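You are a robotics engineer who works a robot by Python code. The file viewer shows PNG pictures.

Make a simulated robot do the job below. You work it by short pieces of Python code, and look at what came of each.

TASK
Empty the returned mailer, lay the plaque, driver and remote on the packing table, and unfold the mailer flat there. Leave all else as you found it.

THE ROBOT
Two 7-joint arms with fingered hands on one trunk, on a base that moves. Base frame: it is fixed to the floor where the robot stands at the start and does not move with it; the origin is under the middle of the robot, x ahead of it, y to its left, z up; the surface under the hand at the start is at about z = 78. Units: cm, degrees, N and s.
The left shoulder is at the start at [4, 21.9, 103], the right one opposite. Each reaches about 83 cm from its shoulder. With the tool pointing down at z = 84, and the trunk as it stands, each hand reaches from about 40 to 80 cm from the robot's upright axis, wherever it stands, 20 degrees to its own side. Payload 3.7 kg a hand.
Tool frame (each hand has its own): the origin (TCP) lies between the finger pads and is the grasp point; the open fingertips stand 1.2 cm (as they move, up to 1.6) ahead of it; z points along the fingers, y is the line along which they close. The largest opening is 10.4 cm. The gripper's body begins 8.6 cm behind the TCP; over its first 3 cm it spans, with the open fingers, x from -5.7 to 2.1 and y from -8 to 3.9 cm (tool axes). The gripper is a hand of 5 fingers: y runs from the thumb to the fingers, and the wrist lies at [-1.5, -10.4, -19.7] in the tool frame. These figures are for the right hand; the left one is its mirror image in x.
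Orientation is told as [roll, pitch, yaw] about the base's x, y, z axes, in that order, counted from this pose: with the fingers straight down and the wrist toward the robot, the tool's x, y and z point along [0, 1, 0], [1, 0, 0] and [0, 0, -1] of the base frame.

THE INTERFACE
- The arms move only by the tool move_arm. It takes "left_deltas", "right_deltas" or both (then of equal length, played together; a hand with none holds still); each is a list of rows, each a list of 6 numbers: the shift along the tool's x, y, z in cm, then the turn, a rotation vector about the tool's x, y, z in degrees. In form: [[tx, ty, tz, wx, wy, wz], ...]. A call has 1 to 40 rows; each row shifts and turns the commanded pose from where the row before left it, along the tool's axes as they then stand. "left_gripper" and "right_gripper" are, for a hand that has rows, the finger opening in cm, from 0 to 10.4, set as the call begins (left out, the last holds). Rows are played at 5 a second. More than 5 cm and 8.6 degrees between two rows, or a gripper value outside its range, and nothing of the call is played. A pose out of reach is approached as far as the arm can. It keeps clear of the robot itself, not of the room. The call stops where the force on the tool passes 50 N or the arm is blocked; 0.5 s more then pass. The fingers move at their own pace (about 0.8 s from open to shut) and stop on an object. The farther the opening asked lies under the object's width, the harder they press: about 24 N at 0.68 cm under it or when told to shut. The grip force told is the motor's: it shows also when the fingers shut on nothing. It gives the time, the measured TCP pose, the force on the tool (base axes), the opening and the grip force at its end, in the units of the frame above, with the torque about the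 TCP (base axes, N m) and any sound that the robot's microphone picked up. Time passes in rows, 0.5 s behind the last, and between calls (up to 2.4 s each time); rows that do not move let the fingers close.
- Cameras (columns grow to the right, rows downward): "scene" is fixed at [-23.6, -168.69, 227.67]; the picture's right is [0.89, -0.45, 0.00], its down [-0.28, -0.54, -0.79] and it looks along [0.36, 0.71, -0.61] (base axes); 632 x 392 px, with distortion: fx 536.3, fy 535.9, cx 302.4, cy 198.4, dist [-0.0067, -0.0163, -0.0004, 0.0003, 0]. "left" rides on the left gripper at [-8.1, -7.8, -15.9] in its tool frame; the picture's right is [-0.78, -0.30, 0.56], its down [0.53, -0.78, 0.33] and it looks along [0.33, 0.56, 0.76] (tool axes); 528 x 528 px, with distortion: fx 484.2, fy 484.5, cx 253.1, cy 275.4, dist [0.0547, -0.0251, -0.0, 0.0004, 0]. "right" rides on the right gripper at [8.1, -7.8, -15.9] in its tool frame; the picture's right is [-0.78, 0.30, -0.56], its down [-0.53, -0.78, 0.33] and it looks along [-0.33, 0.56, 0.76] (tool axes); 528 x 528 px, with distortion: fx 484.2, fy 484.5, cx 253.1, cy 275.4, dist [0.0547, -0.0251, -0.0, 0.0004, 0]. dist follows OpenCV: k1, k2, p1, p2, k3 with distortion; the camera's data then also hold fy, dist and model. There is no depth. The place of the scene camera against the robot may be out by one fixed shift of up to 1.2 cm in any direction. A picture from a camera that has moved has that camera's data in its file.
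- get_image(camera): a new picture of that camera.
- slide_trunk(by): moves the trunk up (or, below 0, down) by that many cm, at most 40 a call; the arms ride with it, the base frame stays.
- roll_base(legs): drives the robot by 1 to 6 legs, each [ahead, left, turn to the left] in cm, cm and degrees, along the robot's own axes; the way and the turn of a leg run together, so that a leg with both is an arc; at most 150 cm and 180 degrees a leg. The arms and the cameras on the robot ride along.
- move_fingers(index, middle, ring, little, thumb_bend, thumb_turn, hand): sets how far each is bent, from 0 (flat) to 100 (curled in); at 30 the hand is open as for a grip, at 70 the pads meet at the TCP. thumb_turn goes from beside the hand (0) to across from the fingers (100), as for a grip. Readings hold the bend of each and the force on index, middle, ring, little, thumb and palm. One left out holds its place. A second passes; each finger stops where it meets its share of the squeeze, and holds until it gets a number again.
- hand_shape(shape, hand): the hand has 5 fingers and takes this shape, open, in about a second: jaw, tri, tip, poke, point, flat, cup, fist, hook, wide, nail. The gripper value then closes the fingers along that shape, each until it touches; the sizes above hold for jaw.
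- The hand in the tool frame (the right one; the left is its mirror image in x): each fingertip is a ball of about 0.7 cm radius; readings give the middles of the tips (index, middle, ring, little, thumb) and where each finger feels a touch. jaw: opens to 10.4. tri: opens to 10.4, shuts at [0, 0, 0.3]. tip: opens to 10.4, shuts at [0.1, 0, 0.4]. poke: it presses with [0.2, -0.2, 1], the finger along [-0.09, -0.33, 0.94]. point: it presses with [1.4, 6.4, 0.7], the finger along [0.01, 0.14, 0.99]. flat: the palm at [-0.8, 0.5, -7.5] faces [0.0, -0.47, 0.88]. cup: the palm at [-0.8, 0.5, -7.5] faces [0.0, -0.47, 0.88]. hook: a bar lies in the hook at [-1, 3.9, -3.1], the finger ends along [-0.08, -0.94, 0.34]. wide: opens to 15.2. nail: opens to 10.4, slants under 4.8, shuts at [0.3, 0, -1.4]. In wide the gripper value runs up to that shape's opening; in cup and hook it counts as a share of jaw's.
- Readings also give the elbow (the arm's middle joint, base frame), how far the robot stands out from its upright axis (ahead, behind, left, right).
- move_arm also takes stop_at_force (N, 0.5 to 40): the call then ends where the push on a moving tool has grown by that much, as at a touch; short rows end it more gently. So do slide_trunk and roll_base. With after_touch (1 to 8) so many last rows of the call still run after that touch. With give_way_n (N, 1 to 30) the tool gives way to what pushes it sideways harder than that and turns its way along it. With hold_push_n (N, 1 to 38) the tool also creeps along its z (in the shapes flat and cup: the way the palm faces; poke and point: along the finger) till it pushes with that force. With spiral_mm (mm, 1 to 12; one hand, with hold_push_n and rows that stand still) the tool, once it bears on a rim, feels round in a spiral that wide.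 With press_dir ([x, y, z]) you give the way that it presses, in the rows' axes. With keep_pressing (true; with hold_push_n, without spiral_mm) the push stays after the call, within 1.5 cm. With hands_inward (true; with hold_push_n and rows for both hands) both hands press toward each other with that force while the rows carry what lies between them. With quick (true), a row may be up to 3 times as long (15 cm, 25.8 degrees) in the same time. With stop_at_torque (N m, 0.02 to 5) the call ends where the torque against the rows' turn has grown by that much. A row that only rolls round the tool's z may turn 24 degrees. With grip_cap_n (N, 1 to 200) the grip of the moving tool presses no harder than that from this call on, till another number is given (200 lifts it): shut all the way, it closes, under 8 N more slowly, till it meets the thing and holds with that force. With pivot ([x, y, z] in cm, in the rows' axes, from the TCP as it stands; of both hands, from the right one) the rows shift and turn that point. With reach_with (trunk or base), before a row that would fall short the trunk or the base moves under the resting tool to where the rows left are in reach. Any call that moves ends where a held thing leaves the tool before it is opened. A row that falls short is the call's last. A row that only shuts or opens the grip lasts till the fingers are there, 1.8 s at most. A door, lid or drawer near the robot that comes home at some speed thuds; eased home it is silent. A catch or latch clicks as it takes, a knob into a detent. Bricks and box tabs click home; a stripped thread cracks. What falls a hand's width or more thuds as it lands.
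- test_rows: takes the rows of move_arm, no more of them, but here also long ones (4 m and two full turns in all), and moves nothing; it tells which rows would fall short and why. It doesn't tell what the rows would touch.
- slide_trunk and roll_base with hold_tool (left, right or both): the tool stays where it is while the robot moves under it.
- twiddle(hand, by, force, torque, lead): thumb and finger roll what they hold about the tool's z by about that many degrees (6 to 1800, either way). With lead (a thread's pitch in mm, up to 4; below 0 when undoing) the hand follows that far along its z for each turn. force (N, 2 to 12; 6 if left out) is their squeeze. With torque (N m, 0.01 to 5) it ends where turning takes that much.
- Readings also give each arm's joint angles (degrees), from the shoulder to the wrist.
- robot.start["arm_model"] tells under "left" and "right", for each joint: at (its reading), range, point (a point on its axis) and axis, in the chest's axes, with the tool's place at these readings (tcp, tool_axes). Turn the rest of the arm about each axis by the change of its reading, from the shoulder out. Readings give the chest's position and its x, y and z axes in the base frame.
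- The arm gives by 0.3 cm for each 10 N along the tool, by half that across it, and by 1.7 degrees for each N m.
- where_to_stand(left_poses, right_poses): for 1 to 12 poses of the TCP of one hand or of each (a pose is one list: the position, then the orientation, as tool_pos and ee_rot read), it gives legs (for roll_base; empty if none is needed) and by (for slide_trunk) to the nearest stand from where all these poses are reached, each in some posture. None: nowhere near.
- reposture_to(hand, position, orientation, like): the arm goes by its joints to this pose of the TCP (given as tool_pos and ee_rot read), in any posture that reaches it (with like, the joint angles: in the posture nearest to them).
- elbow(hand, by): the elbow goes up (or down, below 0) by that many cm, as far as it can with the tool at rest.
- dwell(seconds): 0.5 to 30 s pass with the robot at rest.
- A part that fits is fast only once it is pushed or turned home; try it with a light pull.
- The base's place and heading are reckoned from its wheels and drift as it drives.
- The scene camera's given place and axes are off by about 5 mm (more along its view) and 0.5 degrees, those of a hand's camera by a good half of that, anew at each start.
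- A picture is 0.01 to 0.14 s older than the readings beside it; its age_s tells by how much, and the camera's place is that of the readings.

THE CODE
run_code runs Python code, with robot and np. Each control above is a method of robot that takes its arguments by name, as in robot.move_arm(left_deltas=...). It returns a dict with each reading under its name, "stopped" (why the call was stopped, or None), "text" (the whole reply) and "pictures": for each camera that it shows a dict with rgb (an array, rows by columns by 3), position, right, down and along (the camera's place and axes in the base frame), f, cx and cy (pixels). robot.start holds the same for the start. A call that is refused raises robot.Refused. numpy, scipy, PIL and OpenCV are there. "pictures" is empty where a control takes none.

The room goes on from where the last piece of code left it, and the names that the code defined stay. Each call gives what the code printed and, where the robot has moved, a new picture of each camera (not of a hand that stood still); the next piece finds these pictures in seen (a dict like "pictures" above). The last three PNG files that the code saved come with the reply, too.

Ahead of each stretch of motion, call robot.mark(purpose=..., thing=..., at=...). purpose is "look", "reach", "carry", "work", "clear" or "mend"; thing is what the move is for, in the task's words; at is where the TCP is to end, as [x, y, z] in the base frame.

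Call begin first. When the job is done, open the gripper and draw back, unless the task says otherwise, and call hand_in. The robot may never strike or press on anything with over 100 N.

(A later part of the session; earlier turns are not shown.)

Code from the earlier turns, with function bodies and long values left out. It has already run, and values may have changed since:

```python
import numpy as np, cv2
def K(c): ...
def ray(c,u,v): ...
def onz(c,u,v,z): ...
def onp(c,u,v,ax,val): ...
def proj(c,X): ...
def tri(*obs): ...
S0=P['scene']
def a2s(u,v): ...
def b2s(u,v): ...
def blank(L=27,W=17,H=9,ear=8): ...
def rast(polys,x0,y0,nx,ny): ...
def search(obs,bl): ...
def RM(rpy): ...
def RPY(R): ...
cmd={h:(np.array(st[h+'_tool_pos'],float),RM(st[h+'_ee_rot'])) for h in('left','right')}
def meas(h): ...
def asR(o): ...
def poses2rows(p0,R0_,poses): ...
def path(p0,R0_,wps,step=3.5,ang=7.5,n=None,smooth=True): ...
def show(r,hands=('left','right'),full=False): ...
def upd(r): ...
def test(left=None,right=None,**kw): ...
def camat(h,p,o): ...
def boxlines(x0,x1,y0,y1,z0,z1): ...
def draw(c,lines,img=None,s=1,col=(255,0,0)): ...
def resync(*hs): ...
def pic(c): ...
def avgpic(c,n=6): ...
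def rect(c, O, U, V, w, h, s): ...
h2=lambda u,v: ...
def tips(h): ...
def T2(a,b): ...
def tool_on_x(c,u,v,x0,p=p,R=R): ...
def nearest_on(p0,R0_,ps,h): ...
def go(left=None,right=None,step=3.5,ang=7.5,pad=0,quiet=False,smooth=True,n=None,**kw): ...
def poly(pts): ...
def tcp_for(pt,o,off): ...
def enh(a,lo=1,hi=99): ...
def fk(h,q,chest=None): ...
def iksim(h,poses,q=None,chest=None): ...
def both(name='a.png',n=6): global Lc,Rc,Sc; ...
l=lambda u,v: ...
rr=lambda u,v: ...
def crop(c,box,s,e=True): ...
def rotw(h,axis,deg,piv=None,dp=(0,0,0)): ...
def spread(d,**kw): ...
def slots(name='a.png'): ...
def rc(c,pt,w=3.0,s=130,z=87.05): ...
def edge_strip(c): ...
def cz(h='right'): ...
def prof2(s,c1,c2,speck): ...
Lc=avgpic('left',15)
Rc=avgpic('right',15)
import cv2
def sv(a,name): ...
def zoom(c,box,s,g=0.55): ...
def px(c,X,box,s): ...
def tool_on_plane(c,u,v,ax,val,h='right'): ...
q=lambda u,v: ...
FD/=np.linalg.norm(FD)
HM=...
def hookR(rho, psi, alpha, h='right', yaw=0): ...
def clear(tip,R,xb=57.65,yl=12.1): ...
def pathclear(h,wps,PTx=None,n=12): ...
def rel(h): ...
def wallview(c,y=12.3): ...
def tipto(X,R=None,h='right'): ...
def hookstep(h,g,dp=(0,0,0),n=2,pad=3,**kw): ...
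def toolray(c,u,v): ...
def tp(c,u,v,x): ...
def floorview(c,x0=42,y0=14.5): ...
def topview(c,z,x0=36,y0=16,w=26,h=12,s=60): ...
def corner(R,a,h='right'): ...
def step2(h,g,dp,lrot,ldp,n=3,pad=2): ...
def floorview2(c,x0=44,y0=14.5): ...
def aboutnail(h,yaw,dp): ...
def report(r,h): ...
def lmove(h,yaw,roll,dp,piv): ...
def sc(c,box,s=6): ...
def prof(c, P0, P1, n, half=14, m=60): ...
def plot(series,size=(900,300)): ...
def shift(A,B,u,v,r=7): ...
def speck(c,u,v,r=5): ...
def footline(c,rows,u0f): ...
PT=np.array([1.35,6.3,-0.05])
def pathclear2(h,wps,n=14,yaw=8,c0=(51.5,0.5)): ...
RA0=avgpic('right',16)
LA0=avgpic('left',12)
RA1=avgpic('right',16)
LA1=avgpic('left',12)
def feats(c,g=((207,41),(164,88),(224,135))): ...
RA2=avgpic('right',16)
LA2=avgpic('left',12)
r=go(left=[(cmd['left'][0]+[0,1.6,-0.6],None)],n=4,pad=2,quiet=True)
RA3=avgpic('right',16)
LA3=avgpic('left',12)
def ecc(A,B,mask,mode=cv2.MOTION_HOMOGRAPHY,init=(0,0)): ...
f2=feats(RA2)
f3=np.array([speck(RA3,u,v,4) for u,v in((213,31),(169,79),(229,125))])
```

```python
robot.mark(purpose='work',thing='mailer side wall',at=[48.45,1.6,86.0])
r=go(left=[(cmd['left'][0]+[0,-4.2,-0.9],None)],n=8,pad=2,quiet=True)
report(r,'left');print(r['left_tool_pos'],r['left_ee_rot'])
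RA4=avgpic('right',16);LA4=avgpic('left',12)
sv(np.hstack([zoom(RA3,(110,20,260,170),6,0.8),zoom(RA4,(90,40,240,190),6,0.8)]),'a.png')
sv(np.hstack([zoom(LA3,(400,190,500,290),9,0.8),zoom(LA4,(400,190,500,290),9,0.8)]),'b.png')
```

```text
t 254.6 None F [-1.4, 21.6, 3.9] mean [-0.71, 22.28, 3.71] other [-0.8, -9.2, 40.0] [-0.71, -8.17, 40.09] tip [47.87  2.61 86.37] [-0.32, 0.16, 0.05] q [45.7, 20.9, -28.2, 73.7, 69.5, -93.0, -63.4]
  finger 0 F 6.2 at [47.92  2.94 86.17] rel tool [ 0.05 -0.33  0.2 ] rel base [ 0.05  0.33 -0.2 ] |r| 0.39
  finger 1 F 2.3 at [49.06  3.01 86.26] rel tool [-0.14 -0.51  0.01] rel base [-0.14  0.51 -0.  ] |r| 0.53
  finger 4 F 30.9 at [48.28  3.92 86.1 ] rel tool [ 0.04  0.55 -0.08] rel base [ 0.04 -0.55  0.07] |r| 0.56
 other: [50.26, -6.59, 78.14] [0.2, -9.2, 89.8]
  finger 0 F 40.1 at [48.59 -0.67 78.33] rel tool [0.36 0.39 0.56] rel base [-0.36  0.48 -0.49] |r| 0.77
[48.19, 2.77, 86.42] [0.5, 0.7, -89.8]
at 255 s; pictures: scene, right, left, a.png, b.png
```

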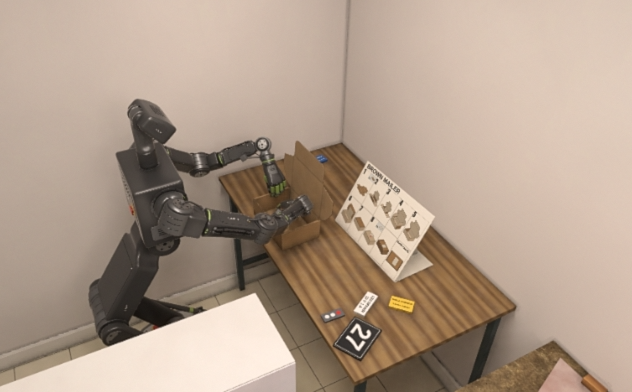

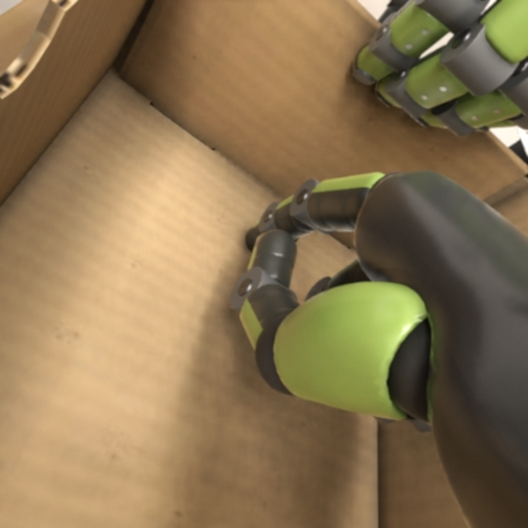

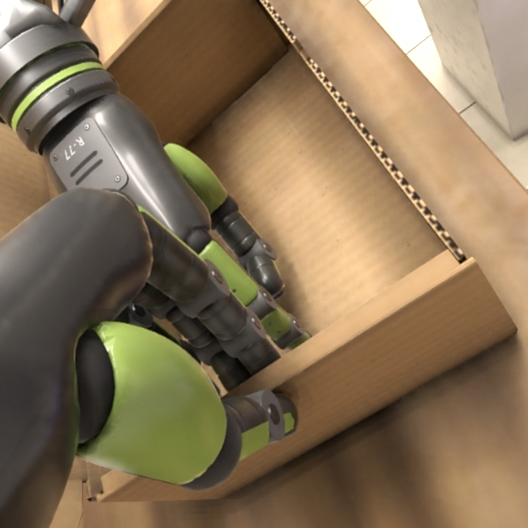

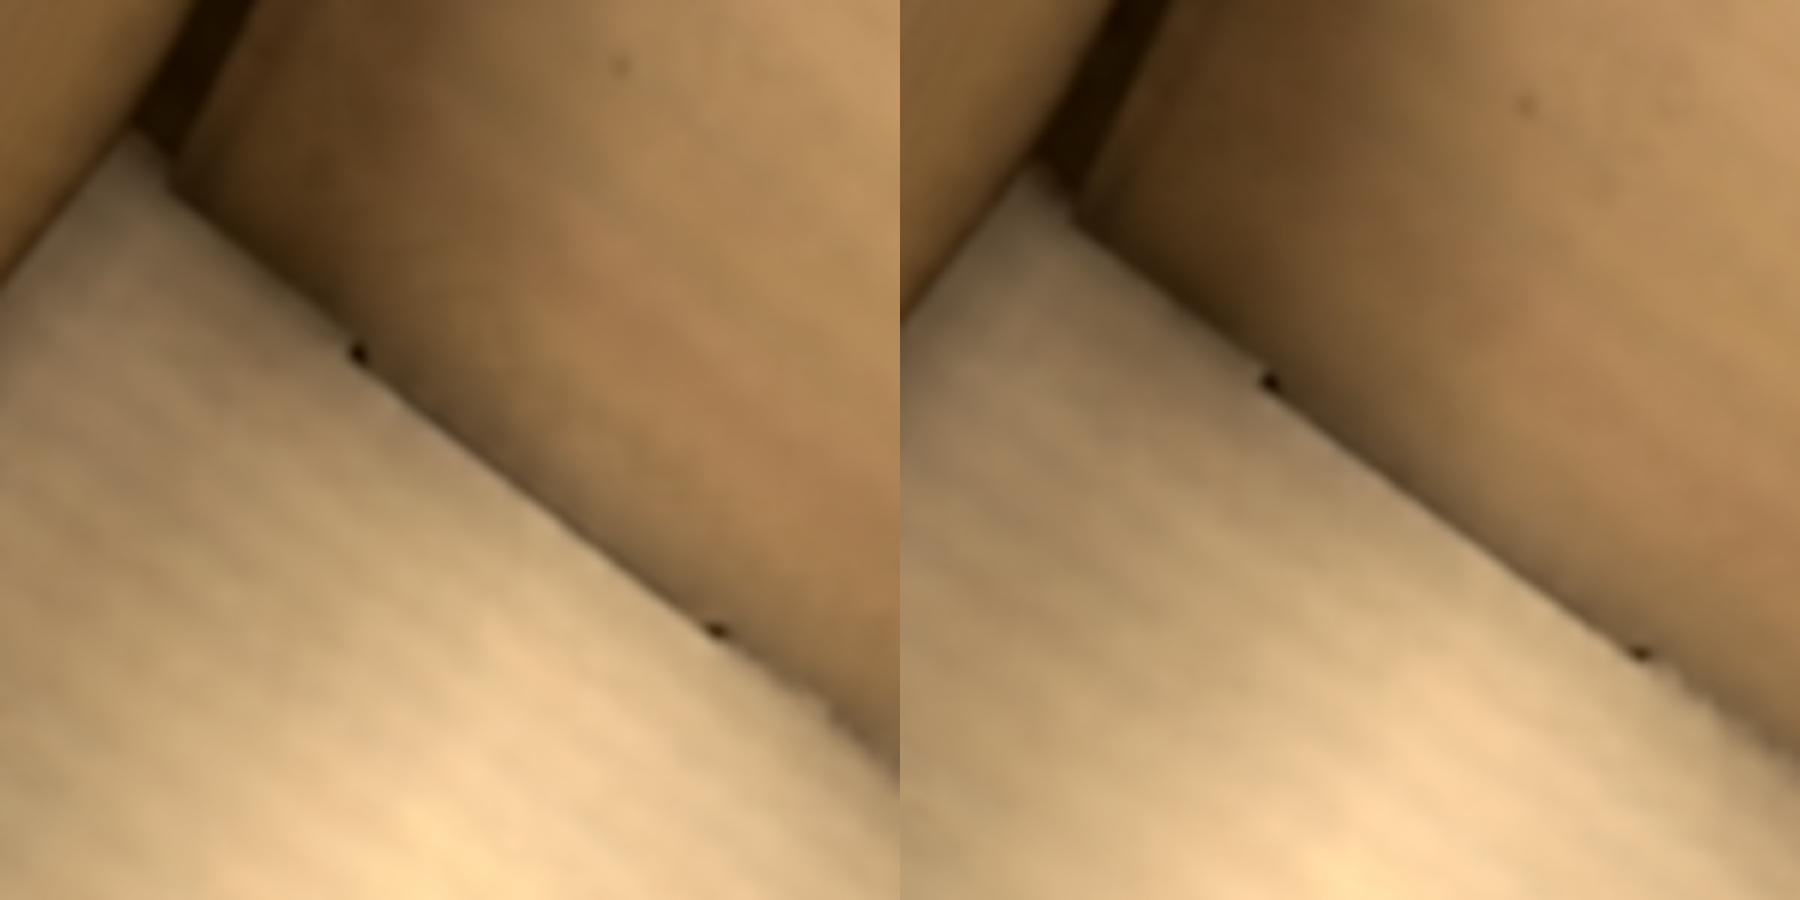

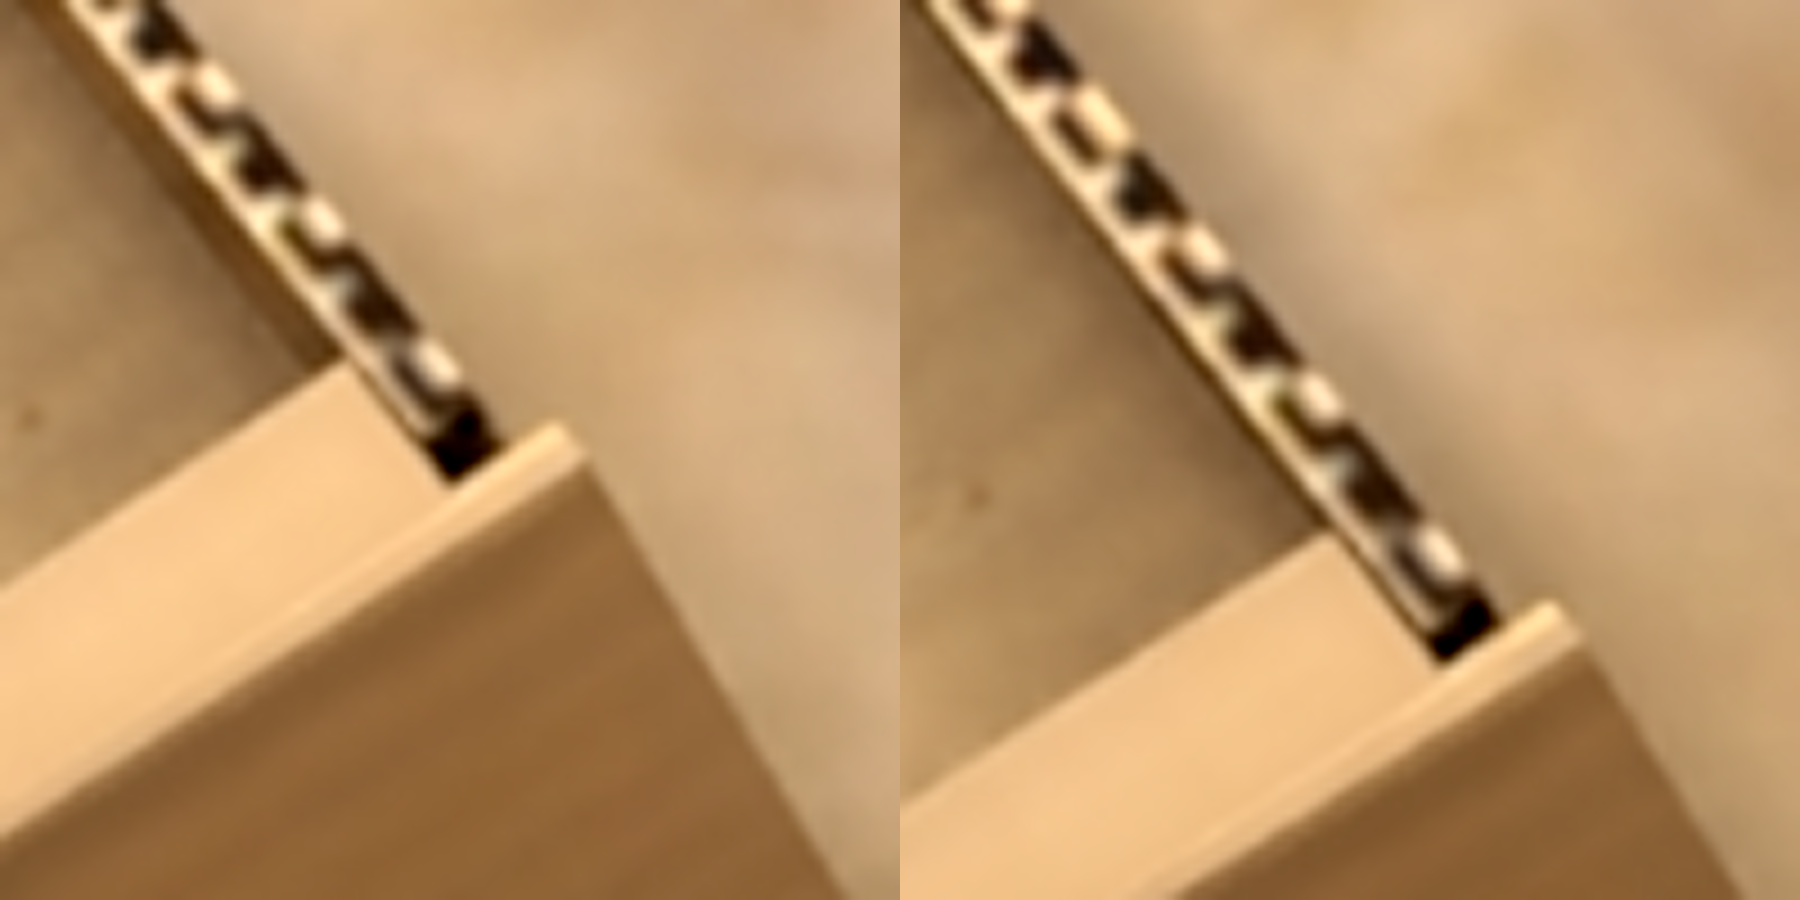

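```python
robot.mark(purpose='clear',thing='mailer side wall',at=[48.45,3.9,86.2])
r=go(left=[((48.3,3.9,86.3),None)],right=[(cmd['right'][0]+[0,0,2.2],None)],n=5,pad=1,quiet=True)
report(r,'left')
sv(np.hstack([zoom(S0,(220,110,400,290),5,0.9),zoom(avgpic('scene',8),(220,110,400,290),5,0.9)]),'a.png')
```

```text
t 256.3 None F [-0.4, -4.3, -2.1] mean None other [-0.1, 0.3, 11.3] None tip [47.7   2.99 86.26] [-0.53, 0.75, 0.3] q [45.0, 22.5, -27.1, 74.4, 71.5, -93.6, -64.9]
  finger 0 F 13.9 at [47.54  3.38 86.28] rel tool [-0.16 -0.39 -0.02] rel base [-0.16  0.39  0.02] |r| 0.42
  finger 1 F 7.9 at [49.36  3.51 86.31] rel tool [-0.01 -0.3  -0.03] rel base [-0.01  0.3   0.03] |r| 0.3
  finger 2 F 3.8 at [51.13  3.63 86.58] rel tool [ 0.09 -0.57 -0.03] rel base [0.09 0.57 0.03] |r| 0.58
  finger 4 F 21.3 at [48.16  4.42 86.17] rel tool [-0.05  0.49  0.07] rel base [-0.05 -0.49 -0.07] |r| 0.5
 other: [50.22, -6.76, 78.24] [0.1, -5.4, 89.8]
  finger 0 F 11.6 at [48.69 -0.63 78.26] rel tool [0.22 0.14 0.49] rel base [-0.22  0.19 -0.47] |r| 0.56
at 256 s; pictures: scene, right, left, a.png
```

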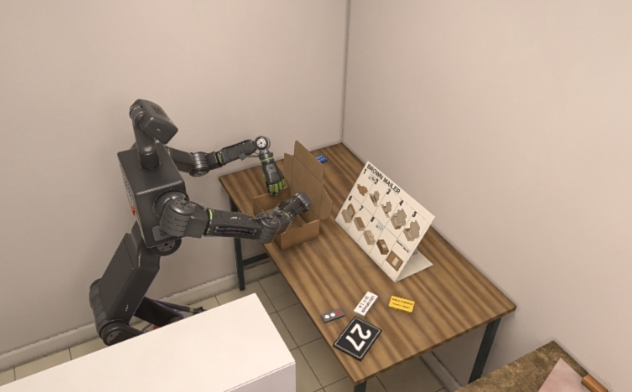

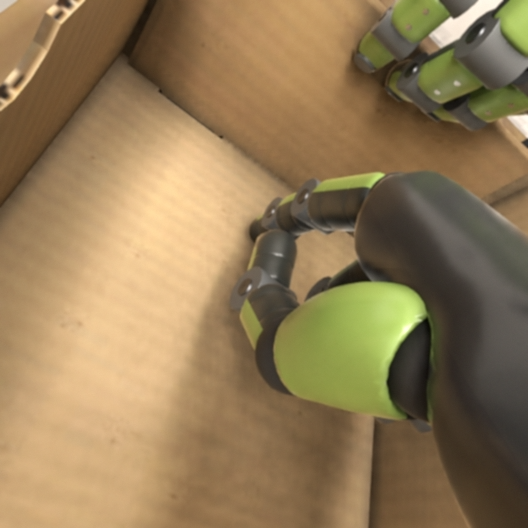

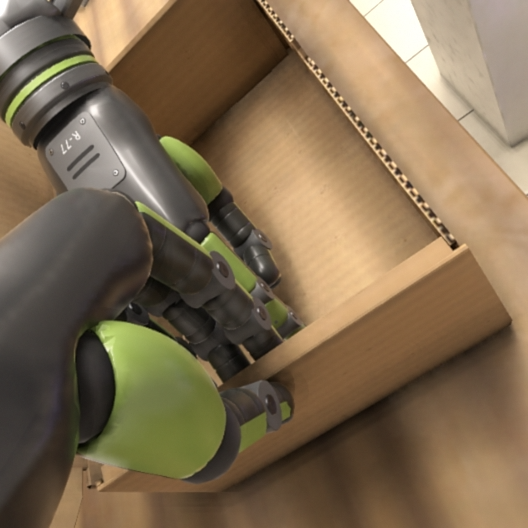

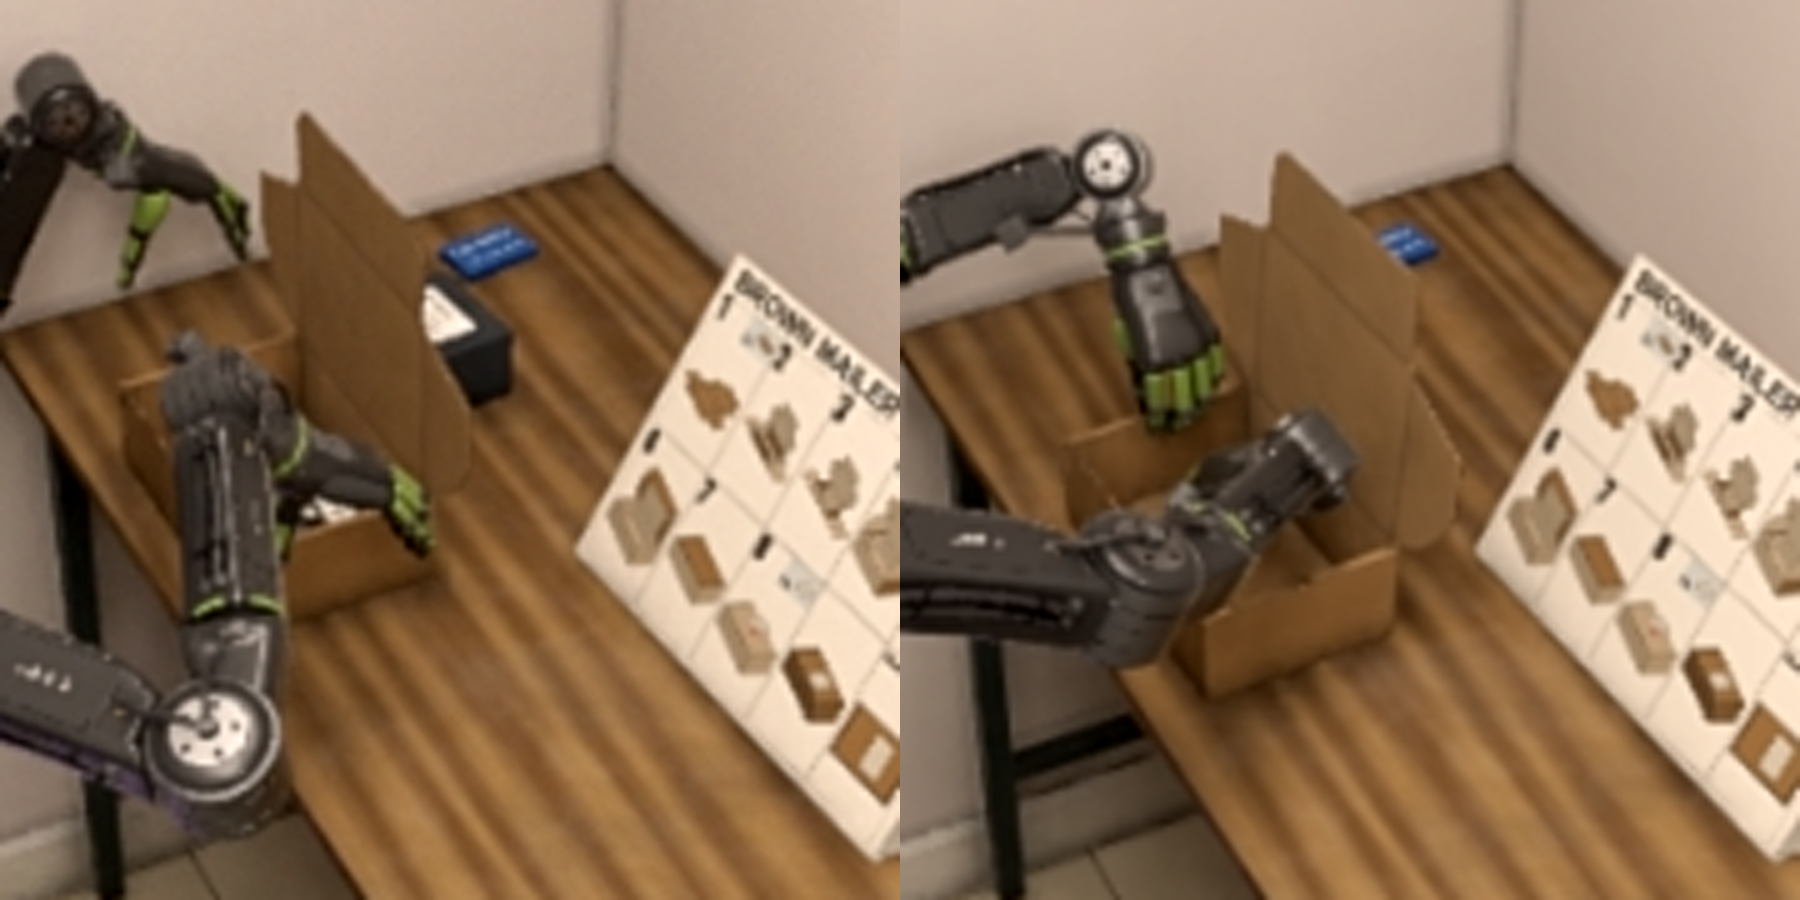

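```python
LA5=avgpic('left',16);RA5=avgpic('right',16)
def cornerview(c,guess,s=200,w=3.0):
    X=onz(c,*guess,87.05)
    return X,np.asarray(rect(c,X+np.array([-1.5,1.0,0]),np.array([1,0,0]),np.array([0,-1,0]),w,w+1,s))
ims=[]
for c in (LA0,LA1,LA2,LA3,LA4,LA5):
    g=cv2.GaussianBlur(np.asarray(c['rgb'],np.float32).mean(2),(0,0),1.5)[225:275,435:480]
    j,i=np.unravel_index(np.argmin(g),g.shape);X,a=cornerview(c,(435+i,225+j),s=100);ims.append(a);print(X.round(2))
sv(np.hstack(ims),'a.png')
for a,nm in zip(ims,('2out','lift','lift2','10out','22in','4out')):
    g=np.asarray(a,np.float32).mean(2)
    pf=g[:,135:150].mean(1)   # along the front wall's cut edge
    pr=g[:,230:290].mean(1)   # across the ridge
    d=np.gradient(cv2.GaussianBlur(pr[:,None],(0,0),3)[:,0])
    print(nm,'ridge edges',np.argmax(d[:120]),np.argmin(d[110:220])+110)
```

```text
[39.74  4.58 87.05]
[39.79  4.57 87.05]
[39.85  4.41 87.05]
[39.74  5.19 87.05]
[39.86  3.43 87.05]
[39.78  3.75 87.05]
2out ridge edges 67 156
lift ridge edges 66 155
lift2 ridge edges 65 155
10out ridge edges 65 153
22in ridge edges 66 153
4out ridge edges 62 151
at 256 s; pictures: a.png
```

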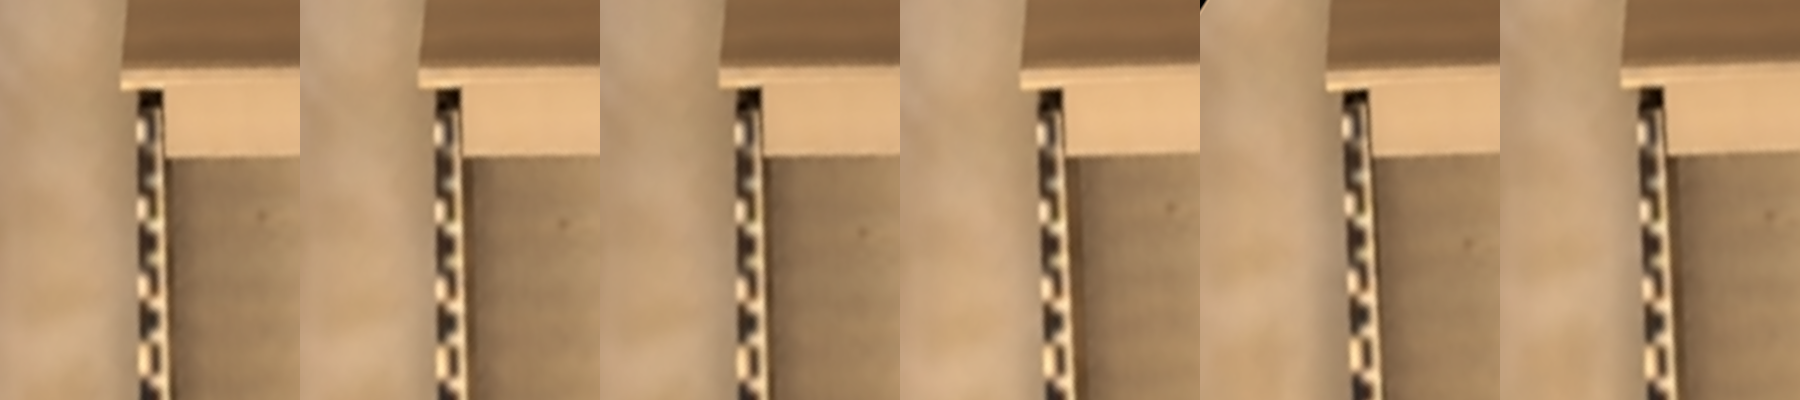

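```python
def lean(c,guess=None):
    g=cv2.GaussianBlur(np.asarray(c['rgb'],np.float32).mean(2),(0,0),1.5)[225:275,435:480]
    j,i=np.unravel_index(np.argmin(g),g.shape);X=onz(c,435+i,225+j,87.05)
    a=np.asarray(rect(c,X+np.array([-1.5,1.0,0]),np.array([1,0,0]),np.array([0,-1,0]),3,4,200),np.float32).mean(2)
    return a
As=[lean(c) for c in (LA0,LA1,LA2,LA3,LA4,LA5)]
def reg(a,b,box):
    x0,y0,x1,y1=box;t=a[y0:y1,x0:x1];m=cv2.matchTemplate(b[y0-25:y1+25,x0-25:x1+25],t,cv2.TM_CCOEFF_NORMED)
    j,i=np.unravel_index(np.argmax(m),m.shape);return i-25,j-25,round(float(m.max()),3)
for a,nm in zip(As,('2out','lift','lift2','10out','22in','4out')):
    f=reg(As[2],a,(282,235,312,460));g1=reg(As[2],a,(340,280,420,340));g2=reg(As[2],a,(230,110,420,165))
    print(nm,'front',f,'inner edge',g1,'outer',g2,'lean out mm',(f[1]-(g1[1]+g2[1])/2)*0.05)
```

```text
2out front (np.int64(3), np.int64(-6), 0.996) inner edge (np.int64(2), np.int64(3), 0.995) outer (np.int64(4), np.int64(3), 0.993) lean out mm -0.45
lift front (np.int64(-1), np.int64(0), 0.998) inner edge (np.int64(2), np.int64(1), 0.996) outer (np.int64(-2), np.int64(1), 0.998) lean out mm -0.05
lift2 front (np.int64(0), np.int64(0), 1.0) inner edge (np.int64(0), np.int64(0), 1.0) outer (np.int64(0), np.int64(0), 1.0) lean out mm 0.0
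10out front (np.int64(5), np.int64(0), 0.977) inner edge (np.int64(15), np.int64(-1), 0.995) outer (np.int64(2), np.int64(2), 0.992) lean out mm -0.025
22in front (np.int64(17), np.int64(-14), 0.972) inner edge (np.int64(10), np.int64(1), 0.996) outer (np.int64(13), np.int64(4), 0.988) lean out mm -0.8250000000000001
4out front (np.int64(7), np.int64(-1), 0.977) inner edge (np.int64(13), np.int64(-3), 0.995) outer (np.int64(2), np.int64(-2), 0.99) lean out mm 0.07500000000000001
at 256 s; pictures: none, as the robot has not moved
```

```python
import linecache,re
ks=sorted([k for k in linecache.cache if re.fullmatch(r'code\d+',k)],key=lambda s:int(s[4:]))
print(len(ks))
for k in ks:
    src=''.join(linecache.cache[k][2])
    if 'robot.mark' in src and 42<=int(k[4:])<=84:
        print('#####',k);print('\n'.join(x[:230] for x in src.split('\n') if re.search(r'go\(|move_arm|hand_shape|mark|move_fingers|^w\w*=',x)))
```

```text
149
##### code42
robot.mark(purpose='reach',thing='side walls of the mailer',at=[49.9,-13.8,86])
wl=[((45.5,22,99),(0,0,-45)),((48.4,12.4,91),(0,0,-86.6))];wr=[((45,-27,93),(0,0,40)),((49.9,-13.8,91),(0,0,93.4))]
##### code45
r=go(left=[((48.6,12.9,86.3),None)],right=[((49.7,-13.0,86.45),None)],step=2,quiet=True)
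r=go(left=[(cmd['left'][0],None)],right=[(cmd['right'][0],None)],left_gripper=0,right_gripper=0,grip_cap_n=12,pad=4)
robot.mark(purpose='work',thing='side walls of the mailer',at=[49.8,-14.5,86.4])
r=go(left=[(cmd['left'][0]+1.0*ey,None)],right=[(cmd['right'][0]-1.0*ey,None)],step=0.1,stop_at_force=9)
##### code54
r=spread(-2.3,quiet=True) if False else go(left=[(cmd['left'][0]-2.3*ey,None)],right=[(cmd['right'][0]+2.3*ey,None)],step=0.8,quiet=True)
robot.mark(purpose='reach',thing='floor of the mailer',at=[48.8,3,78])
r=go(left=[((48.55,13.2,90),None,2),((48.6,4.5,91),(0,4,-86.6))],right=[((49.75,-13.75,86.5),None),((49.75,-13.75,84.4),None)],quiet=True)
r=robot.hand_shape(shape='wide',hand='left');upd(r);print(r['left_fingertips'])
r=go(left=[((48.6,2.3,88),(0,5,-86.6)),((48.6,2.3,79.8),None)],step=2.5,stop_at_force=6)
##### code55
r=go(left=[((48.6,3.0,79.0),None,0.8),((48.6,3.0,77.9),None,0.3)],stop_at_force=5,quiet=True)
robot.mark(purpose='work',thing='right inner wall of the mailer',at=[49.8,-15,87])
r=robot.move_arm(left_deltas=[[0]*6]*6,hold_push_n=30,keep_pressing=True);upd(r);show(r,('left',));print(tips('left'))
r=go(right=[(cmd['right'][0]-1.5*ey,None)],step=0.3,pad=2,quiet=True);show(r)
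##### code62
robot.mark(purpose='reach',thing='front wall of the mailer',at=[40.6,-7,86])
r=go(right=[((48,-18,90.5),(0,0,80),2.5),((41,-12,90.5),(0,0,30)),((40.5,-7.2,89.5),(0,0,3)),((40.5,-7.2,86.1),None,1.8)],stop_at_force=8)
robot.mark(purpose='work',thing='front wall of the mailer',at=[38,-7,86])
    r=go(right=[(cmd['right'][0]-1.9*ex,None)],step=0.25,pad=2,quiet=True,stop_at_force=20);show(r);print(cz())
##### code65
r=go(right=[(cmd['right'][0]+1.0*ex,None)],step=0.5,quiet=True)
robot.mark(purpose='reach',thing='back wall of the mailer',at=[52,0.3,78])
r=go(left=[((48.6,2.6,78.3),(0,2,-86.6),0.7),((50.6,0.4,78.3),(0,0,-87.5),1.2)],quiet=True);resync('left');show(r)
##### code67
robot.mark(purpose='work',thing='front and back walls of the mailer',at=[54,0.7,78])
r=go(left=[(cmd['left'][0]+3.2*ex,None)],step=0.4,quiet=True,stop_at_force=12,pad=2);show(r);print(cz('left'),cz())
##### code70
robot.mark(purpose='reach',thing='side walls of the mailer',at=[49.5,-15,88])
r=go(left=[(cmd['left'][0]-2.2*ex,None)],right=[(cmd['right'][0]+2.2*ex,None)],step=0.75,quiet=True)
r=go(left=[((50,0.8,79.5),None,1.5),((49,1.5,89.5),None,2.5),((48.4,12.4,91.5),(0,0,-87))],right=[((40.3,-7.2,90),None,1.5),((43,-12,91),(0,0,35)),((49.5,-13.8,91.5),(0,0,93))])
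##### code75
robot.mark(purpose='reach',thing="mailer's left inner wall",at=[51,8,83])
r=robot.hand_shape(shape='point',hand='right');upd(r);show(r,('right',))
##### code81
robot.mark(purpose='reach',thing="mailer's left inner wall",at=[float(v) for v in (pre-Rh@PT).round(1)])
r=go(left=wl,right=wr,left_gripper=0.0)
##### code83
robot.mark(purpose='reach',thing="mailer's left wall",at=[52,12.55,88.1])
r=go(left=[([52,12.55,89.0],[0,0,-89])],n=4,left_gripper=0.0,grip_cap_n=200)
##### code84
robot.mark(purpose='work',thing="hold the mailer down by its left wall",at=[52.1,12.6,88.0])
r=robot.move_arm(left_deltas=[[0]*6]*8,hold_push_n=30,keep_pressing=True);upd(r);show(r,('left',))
at 256 s; pictures: none, as the robot has not moved
```

```python
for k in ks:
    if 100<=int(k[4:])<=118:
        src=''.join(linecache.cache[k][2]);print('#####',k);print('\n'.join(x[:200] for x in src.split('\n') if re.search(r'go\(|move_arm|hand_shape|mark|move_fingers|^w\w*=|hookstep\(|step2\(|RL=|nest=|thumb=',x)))
print(FD)
sv(np.hstack([LA5['rgb'],RA5['rgb']]).repeat(2,0).repeat(2,1)[:, :],'a.png')
```

```text
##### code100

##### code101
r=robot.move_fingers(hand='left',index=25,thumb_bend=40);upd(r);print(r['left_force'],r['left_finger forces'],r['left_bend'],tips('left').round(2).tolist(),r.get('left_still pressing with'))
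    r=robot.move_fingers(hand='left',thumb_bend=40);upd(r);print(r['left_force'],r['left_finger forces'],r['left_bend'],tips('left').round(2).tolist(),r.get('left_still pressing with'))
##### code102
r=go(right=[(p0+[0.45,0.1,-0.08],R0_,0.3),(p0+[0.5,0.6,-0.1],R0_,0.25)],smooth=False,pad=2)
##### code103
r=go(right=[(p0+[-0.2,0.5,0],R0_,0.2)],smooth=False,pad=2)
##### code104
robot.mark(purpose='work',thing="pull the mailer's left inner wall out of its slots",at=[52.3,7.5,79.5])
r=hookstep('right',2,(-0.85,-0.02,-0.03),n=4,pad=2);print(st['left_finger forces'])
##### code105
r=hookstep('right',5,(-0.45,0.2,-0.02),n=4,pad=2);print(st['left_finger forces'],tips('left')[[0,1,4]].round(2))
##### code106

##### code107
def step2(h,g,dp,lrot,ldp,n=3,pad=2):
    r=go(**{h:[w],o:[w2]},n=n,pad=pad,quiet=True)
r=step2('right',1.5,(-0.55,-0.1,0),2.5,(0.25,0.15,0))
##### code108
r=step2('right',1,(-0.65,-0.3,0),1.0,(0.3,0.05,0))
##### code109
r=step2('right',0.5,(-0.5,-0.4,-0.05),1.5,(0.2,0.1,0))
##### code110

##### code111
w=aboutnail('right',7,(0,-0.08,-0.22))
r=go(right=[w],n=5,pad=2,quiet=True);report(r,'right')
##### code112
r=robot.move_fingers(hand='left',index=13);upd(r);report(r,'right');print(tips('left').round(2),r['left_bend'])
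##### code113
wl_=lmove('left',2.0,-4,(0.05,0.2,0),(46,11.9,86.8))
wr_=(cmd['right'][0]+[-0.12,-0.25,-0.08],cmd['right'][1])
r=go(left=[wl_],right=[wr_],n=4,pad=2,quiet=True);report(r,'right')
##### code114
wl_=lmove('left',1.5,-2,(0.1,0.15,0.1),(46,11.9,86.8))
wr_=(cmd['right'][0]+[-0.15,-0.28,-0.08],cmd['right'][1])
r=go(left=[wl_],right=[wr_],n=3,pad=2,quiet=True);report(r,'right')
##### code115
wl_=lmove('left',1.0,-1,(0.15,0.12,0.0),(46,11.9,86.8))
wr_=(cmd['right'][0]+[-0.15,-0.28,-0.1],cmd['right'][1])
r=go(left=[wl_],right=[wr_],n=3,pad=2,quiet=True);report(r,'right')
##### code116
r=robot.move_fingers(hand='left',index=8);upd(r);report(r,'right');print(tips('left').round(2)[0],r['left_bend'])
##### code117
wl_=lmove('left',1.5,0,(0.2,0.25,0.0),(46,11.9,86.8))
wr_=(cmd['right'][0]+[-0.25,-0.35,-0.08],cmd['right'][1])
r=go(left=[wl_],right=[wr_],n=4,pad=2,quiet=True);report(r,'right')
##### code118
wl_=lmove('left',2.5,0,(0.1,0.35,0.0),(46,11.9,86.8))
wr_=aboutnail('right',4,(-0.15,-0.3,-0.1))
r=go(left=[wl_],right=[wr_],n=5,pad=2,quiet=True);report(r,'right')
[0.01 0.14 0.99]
at 256 s; pictures: none, as the robot has not moved
```

```python
both('a.png',10)
sv(np.hstack([zoom(Rc,(448,130,528,230),9,0.7),zoom(Lc,(60,430,140,530),9,0.7)[:900] if False else cv2.resize(zoom(Lc,(60,428,140,528),9,0.7),(720,900))]),'b.png')
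```

```text
at 256 s; pictures: a.png, b.png
```

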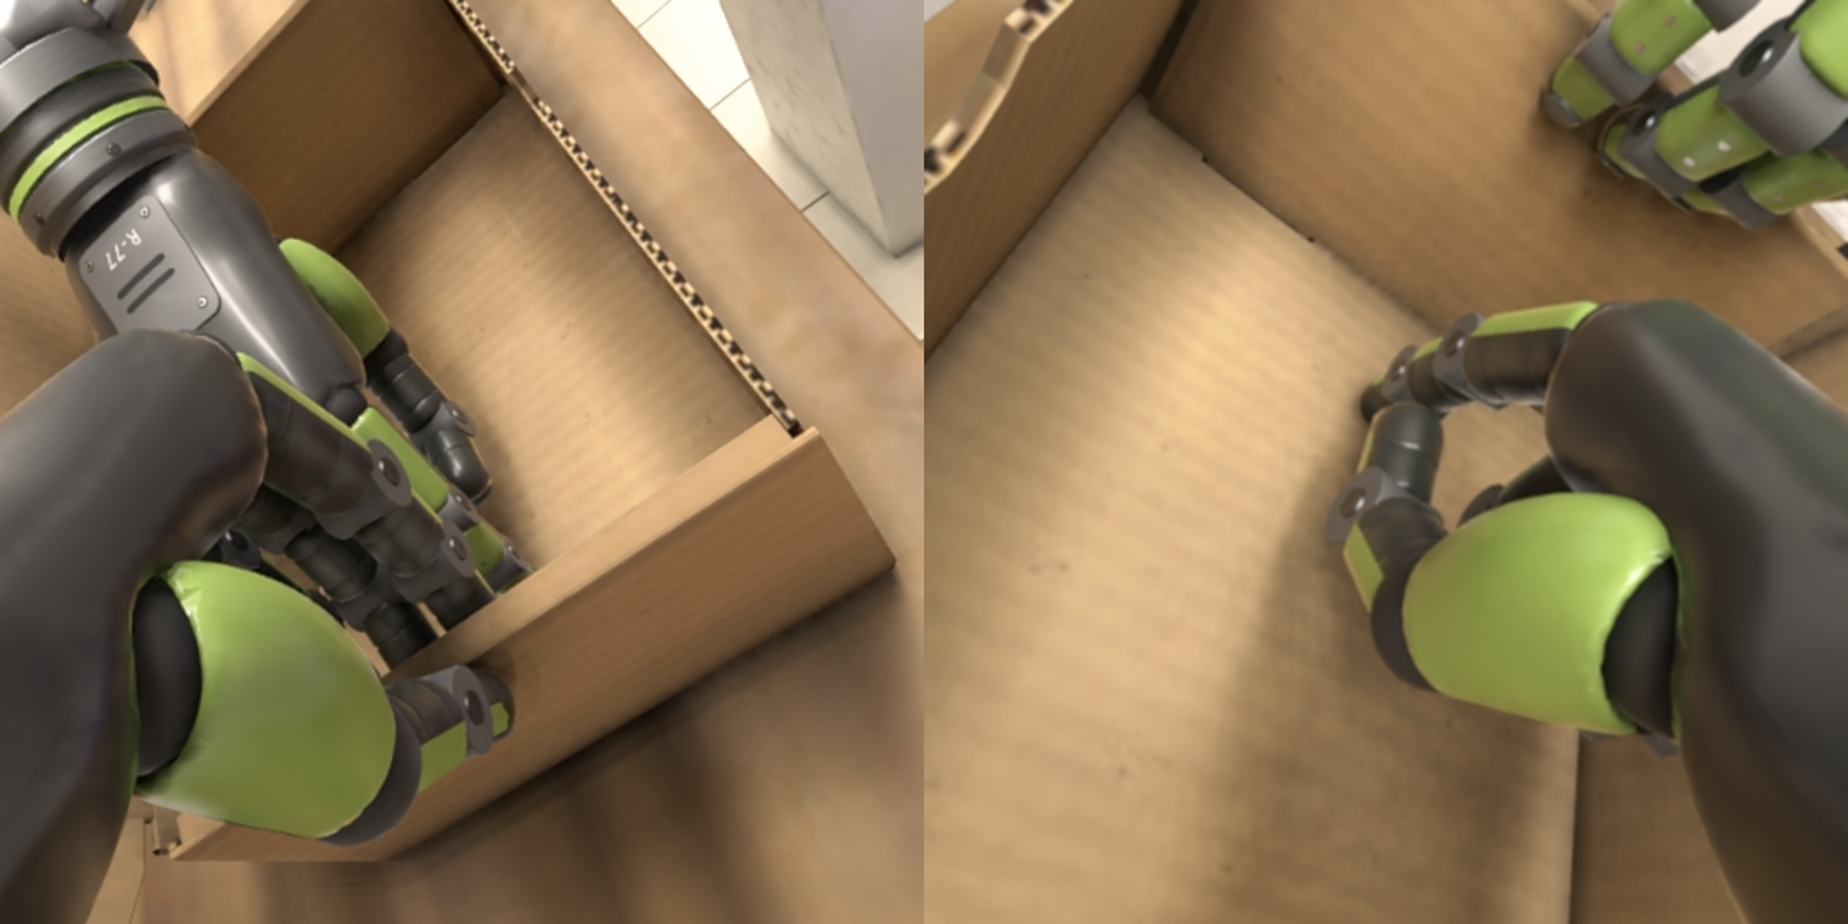

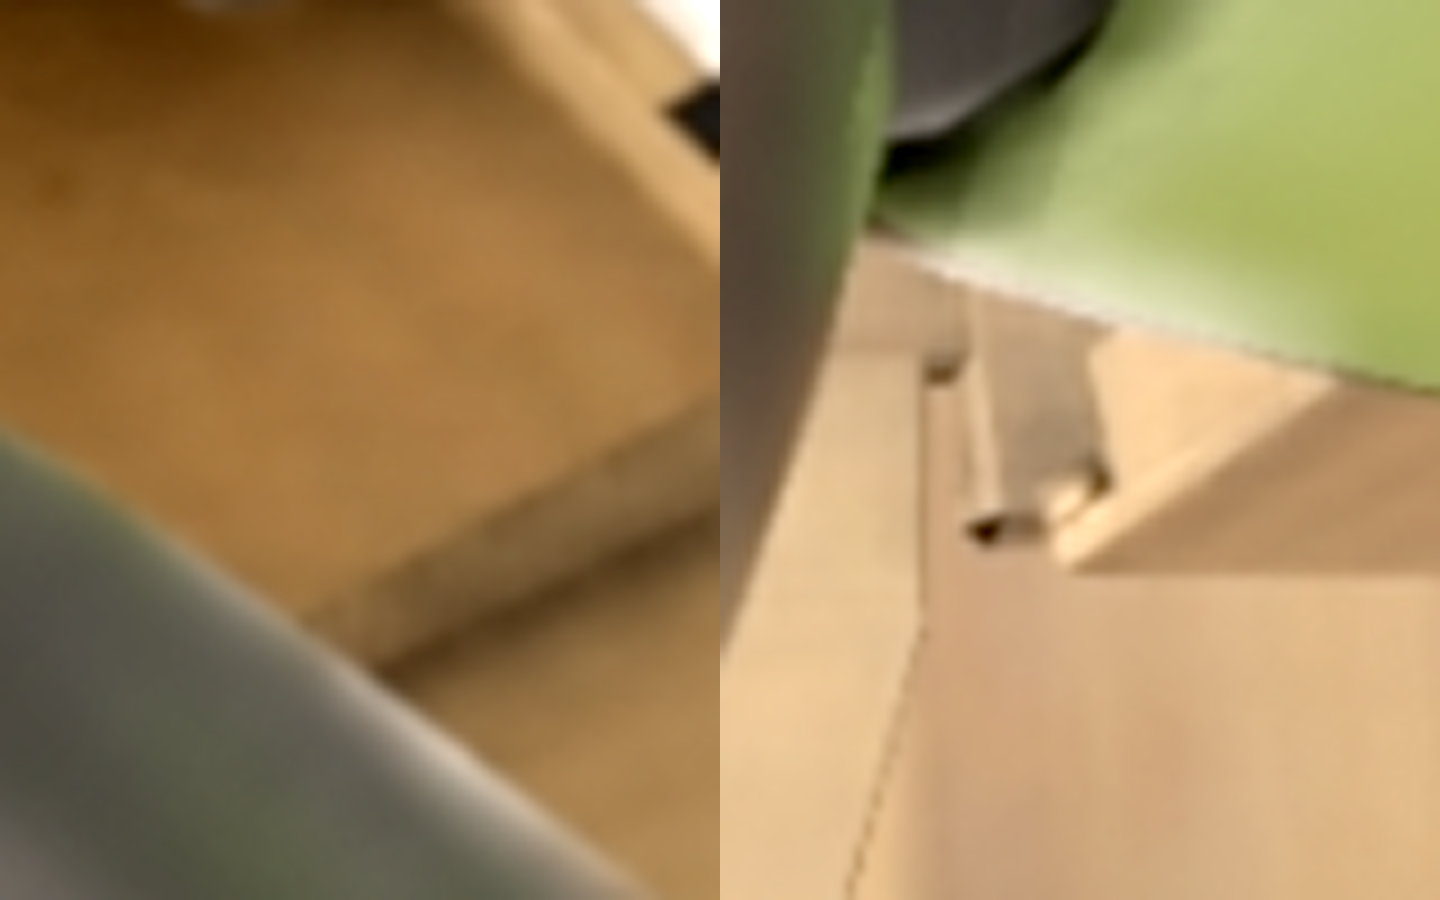

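```python
print('L: outer strip back end',onz(Lc,98.3,490.8,87.05).round(2),'ridge inner back',onz(Lc,101.3,467.4,87.05).round(2),'back wall top end',onz(Lc,89.5,486.5,87.05).round(2))
print('L: ridge inner front',onz(Lc,*l(776,413),87.05).round(2),'outer front',onz(Lc,*l(817,428),87.05).round(2),'FR floor',onz(Lc,*l(507,92),78.25).round(2))
print('R: panel front foot',onz(Rc,*rr(1150,110),78.25).round(2),'slot',onz(Rc,*rr(1204,158),78.25).round(2),onz(Rc,*rr(1312,240),78.25).round(2),'front foot',onz(Rc,*rr(930,358),78.25).round(2),onz(Rc,*rr(1138,98),78.25).round(2),'back foot',onz(Rc,*rr(1578,750),78.25).round(2),onz(Rc,*rr(1570,915),78.25).round(2))
print('notch',onz(Lc,*l(513,70),87.05).round(2),onz(Lc,*l(540,102),87.05).round(2))
NC=np.array([-0.44,0.62,0.5])
def env(rho,psi,al,zc,gap0=0.5,tilt=6,depth=0.24):
    # box frame: origin at the panel's back-end inner foot; x back, y outward
    R=hookR(rho,psi,al)
    cs=[R@(NC*[s,1,1]) for s in(1,-1)];c=max(cs,key=lambda v:v[1]);far=min(cs,key=lambda v:v[1])
    tip=np.array([0,depth,zc])-c;out={}
    for k,(cc,r_) in HM.items():
        X=tip+R@(np.array(cc)-PT)
        if k=='tip': r_=0.65
        wall=lambda d:(abs(d) if X[2]<87 else np.hypot(d,X[2]-87))-r_
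        out[k]=(X[2]-78.25-r_,gap0+np.tan(np.radians(tilt))*(X[2]-78.25)-X[0]-r_,wall(-X[1]),wall(X[0]+17),wall(X[1]+25.4))
    m={}
    for i,n in enumerate(['floor','back','left','front','right']):
        k=min(out,key=lambda k:out[k][i]);m[n]=(k,round(float(out[k][i]),2))
    return R,tip,c,m,out
for rho in(25,35,45):
  for psi in(10,20,30):
    for al in(-2,-7):
        R,tip,c,m,out=env(rho,psi,al,79.3)
        print(rho,psi,al,'ext',c[1].round(2),RPY(R).round(0),m,'dip',round(out['dip'][1],2),'wrist',(tip+R@(np.array(HM['wrist'][0])-PT)).round(0))
```

```text
L: outer strip back end [57.38  4.77 87.05] ridge inner back [57.05  3.91 87.05] back wall top end [57.9   4.39 87.05]
L: ridge inner front [39.89  3.26 87.05] outer front [39.47  3.97 87.05] FR floor [ 41.18 -21.97  78.25]
R: panel front foot [40.1   3.71 78.25] slot [41.84  3.54 78.25] [45.41  3.68 78.25] front foot [39.97 -6.38 78.25] [39.7   3.79 78.25] back foot [57.48 -6.24 78.25] [ 57.64 -10.15  78.25]
notch [ 40.32 -10.35  87.05] [40.2  -8.5  87.05]
25 10 -2 ext 0.73 [24.  5. 13.] {'floor': ('tip', 0.72), 'back': ('dip', 0.32), 'left': ('tip', -0.16), 'front': ('tC', 6.05), 'right': ('palmL2', 10.93)} dip 0.32 wrist [-13. -14.  98.]
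25 10 -7 ext 0.74 [26.  9. 16.] {'floor': ('tip', 0.76), 'back': ('dip', 0.1), 'left': ('tip', -0.15), 'front': ('tC', 7.3), 'right': ('palmL2', 10.99)} dip 0.1 wrist [-11. -15.  99.]
25 20 -2 ext 0.79 [23.  1. 22.] {'floor': ('tip', 0.69), 'back': ('dip', 0.22), 'left': ('tip', -0.1), 'front': ('tC', 6.57), 'right': ('wrist', 8.98)} dip 0.22 wrist [-12. -16.  97.]
25 20 -7 ext 0.8 [25.  5. 25.] {'floor': ('tip', 0.72), 'back': ('lM', -0.25), 'left': ('tip', -0.09), 'front': ('tC', 7.76), 'right': ('wrist', 9.35)} dip -0.0 wrist [-10. -17.  98.]
25 30 -2 ext 0.84 [22. -3. 31.] {'floor': ('tip', 0.67), 'back': ('lM', -0.6), 'left': ('tip', -0.05), 'front': ('cam', 6.94), 'right': ('wrist', 7.1)} dip 0.11 wrist [-10. -18.  96.]
25 30 -7 ext 0.85 [24.  1. 33.] {'floor': ('tip', 0.68), 'back': ('lM', -1.5), 'left': ('tip', -0.04), 'front': ('cam', 8.55), 'right': ('wrist', 7.46)} dip -0.11 wrist [ -8. -19.  97.]
35 10 -2 ext 0.77 [34.  3. 14.] {'floor': ('tip', 0.59), 'back': ('dip', 0.29), 'left': ('tip', -0.12), 'front': ('wrist', 4.72), 'right': ('wrist', 7.01)} dip 0.29 wrist [-13. -17.  95.]
35 10 -7 ext 0.79 [35.  6. 17.] {'floor': ('tip', 0.62), 'back': ('dip', 0.07), 'left': ('tip', -0.1), 'front': ('wrist', 6.52), 'right': ('wrist', 7.23)} dip 0.07 wrist [-11. -18.  96.]
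35 20 -2 ext 0.83 [33. -3. 22.] {'floor': ('tip', 0.55), 'back': ('dip', 0.19), 'left': ('tip', -0.06), 'front': ('wrist', 4.26), 'right': ('wrist', 4.77)} dip 0.19 wrist [-12. -19.  94.]
35 20 -7 ext 0.85 [34.  1. 25.] {'floor': ('tip', 0.57), 'back': ('lM', -0.46), 'left': ('tip', -0.04), 'front': ('wrist', 6.2), 'right': ('wrist', 5.0)} dip -0.04 wrist [-10. -20.  94.]
35 30 -2 ext 0.87 [31. -8. 31.] {'floor': ('rP', 0.44), 'back': ('lM', -0.81), 'left': ('tip', -0.02), 'front': ('wrist', 4.53), 'right': ('wrist', 2.78)} dip 0.08 wrist [-10. -21.  92.]
35 30 -7 ext 0.88 [33. -5. 33.] {'floor': ('rP', 0.5), 'back': ('lM', -1.71), 'left': ('tip', -0.01), 'front': ('wrist', 6.55), 'right': ('wrist', 3.02)} dip -0.15 wrist [ -8. -21.  93.]
45 10 -2 ext 0.8 [44.  0. 14.] {'floor': ('lP', -0.63), 'back': ('dip', 0.25), 'left': ('tip', -0.09), 'front': ('wrist', 2.02), 'right': ('wrist', 2.99)} dip 0.25 wrist [-13. -20.  92.]
45 10 -7 ext 0.82 [45.  3. 18.] {'floor': ('lP', -0.5), 'back': ('dip', 0.03), 'left': ('tip', -0.07), 'front': ('wrist', 4.0), 'right': ('wrist', 2.97)} dip 0.03 wrist [-11. -21.  92.]
45 20 -2 ext 0.84 [42. -7. 21.] {'floor': ('lP', -0.92), 'back': ('dip', 0.15), 'left': ('tip', -0.05), 'front': ('wrist', 1.93), 'right': ('wrist', 0.74)} dip 0.15 wrist [-12. -21.  90.]
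45 20 -7 ext 0.86 [43. -3. 25.] {'floor': ('lP', -0.86), 'back': ('lM', -0.68), 'left': ('tip', -0.03), 'front': ('wrist', 4.04), 'right': ('wrist', 0.69)} dip -0.08 wrist [-10. -22.  91.]
45 30 -2 ext 0.88 [ 39. -13.  29.] {'floor': ('lD', -1.24), 'back': ('lM', -1.03), 'left': ('tip', -0.01), 'front': ('wrist', 2.88), 'right': ('wrist', -1.24)} dip 0.04 wrist [-10. -23.  88.]
45 30 -7 ext 0.89 [ 41. -10.  32.] {'floor': ('lD', -1.12), 'back': ('lM', -1.93), 'left': ('tip', 0.0), 'front': ('wrist', 4.97), 'right': ('wrist', -1.35)} dip -0.19 wrist [ -8. -23.  89.]
at 256 s; pictures: none, as the robot has not moved
```

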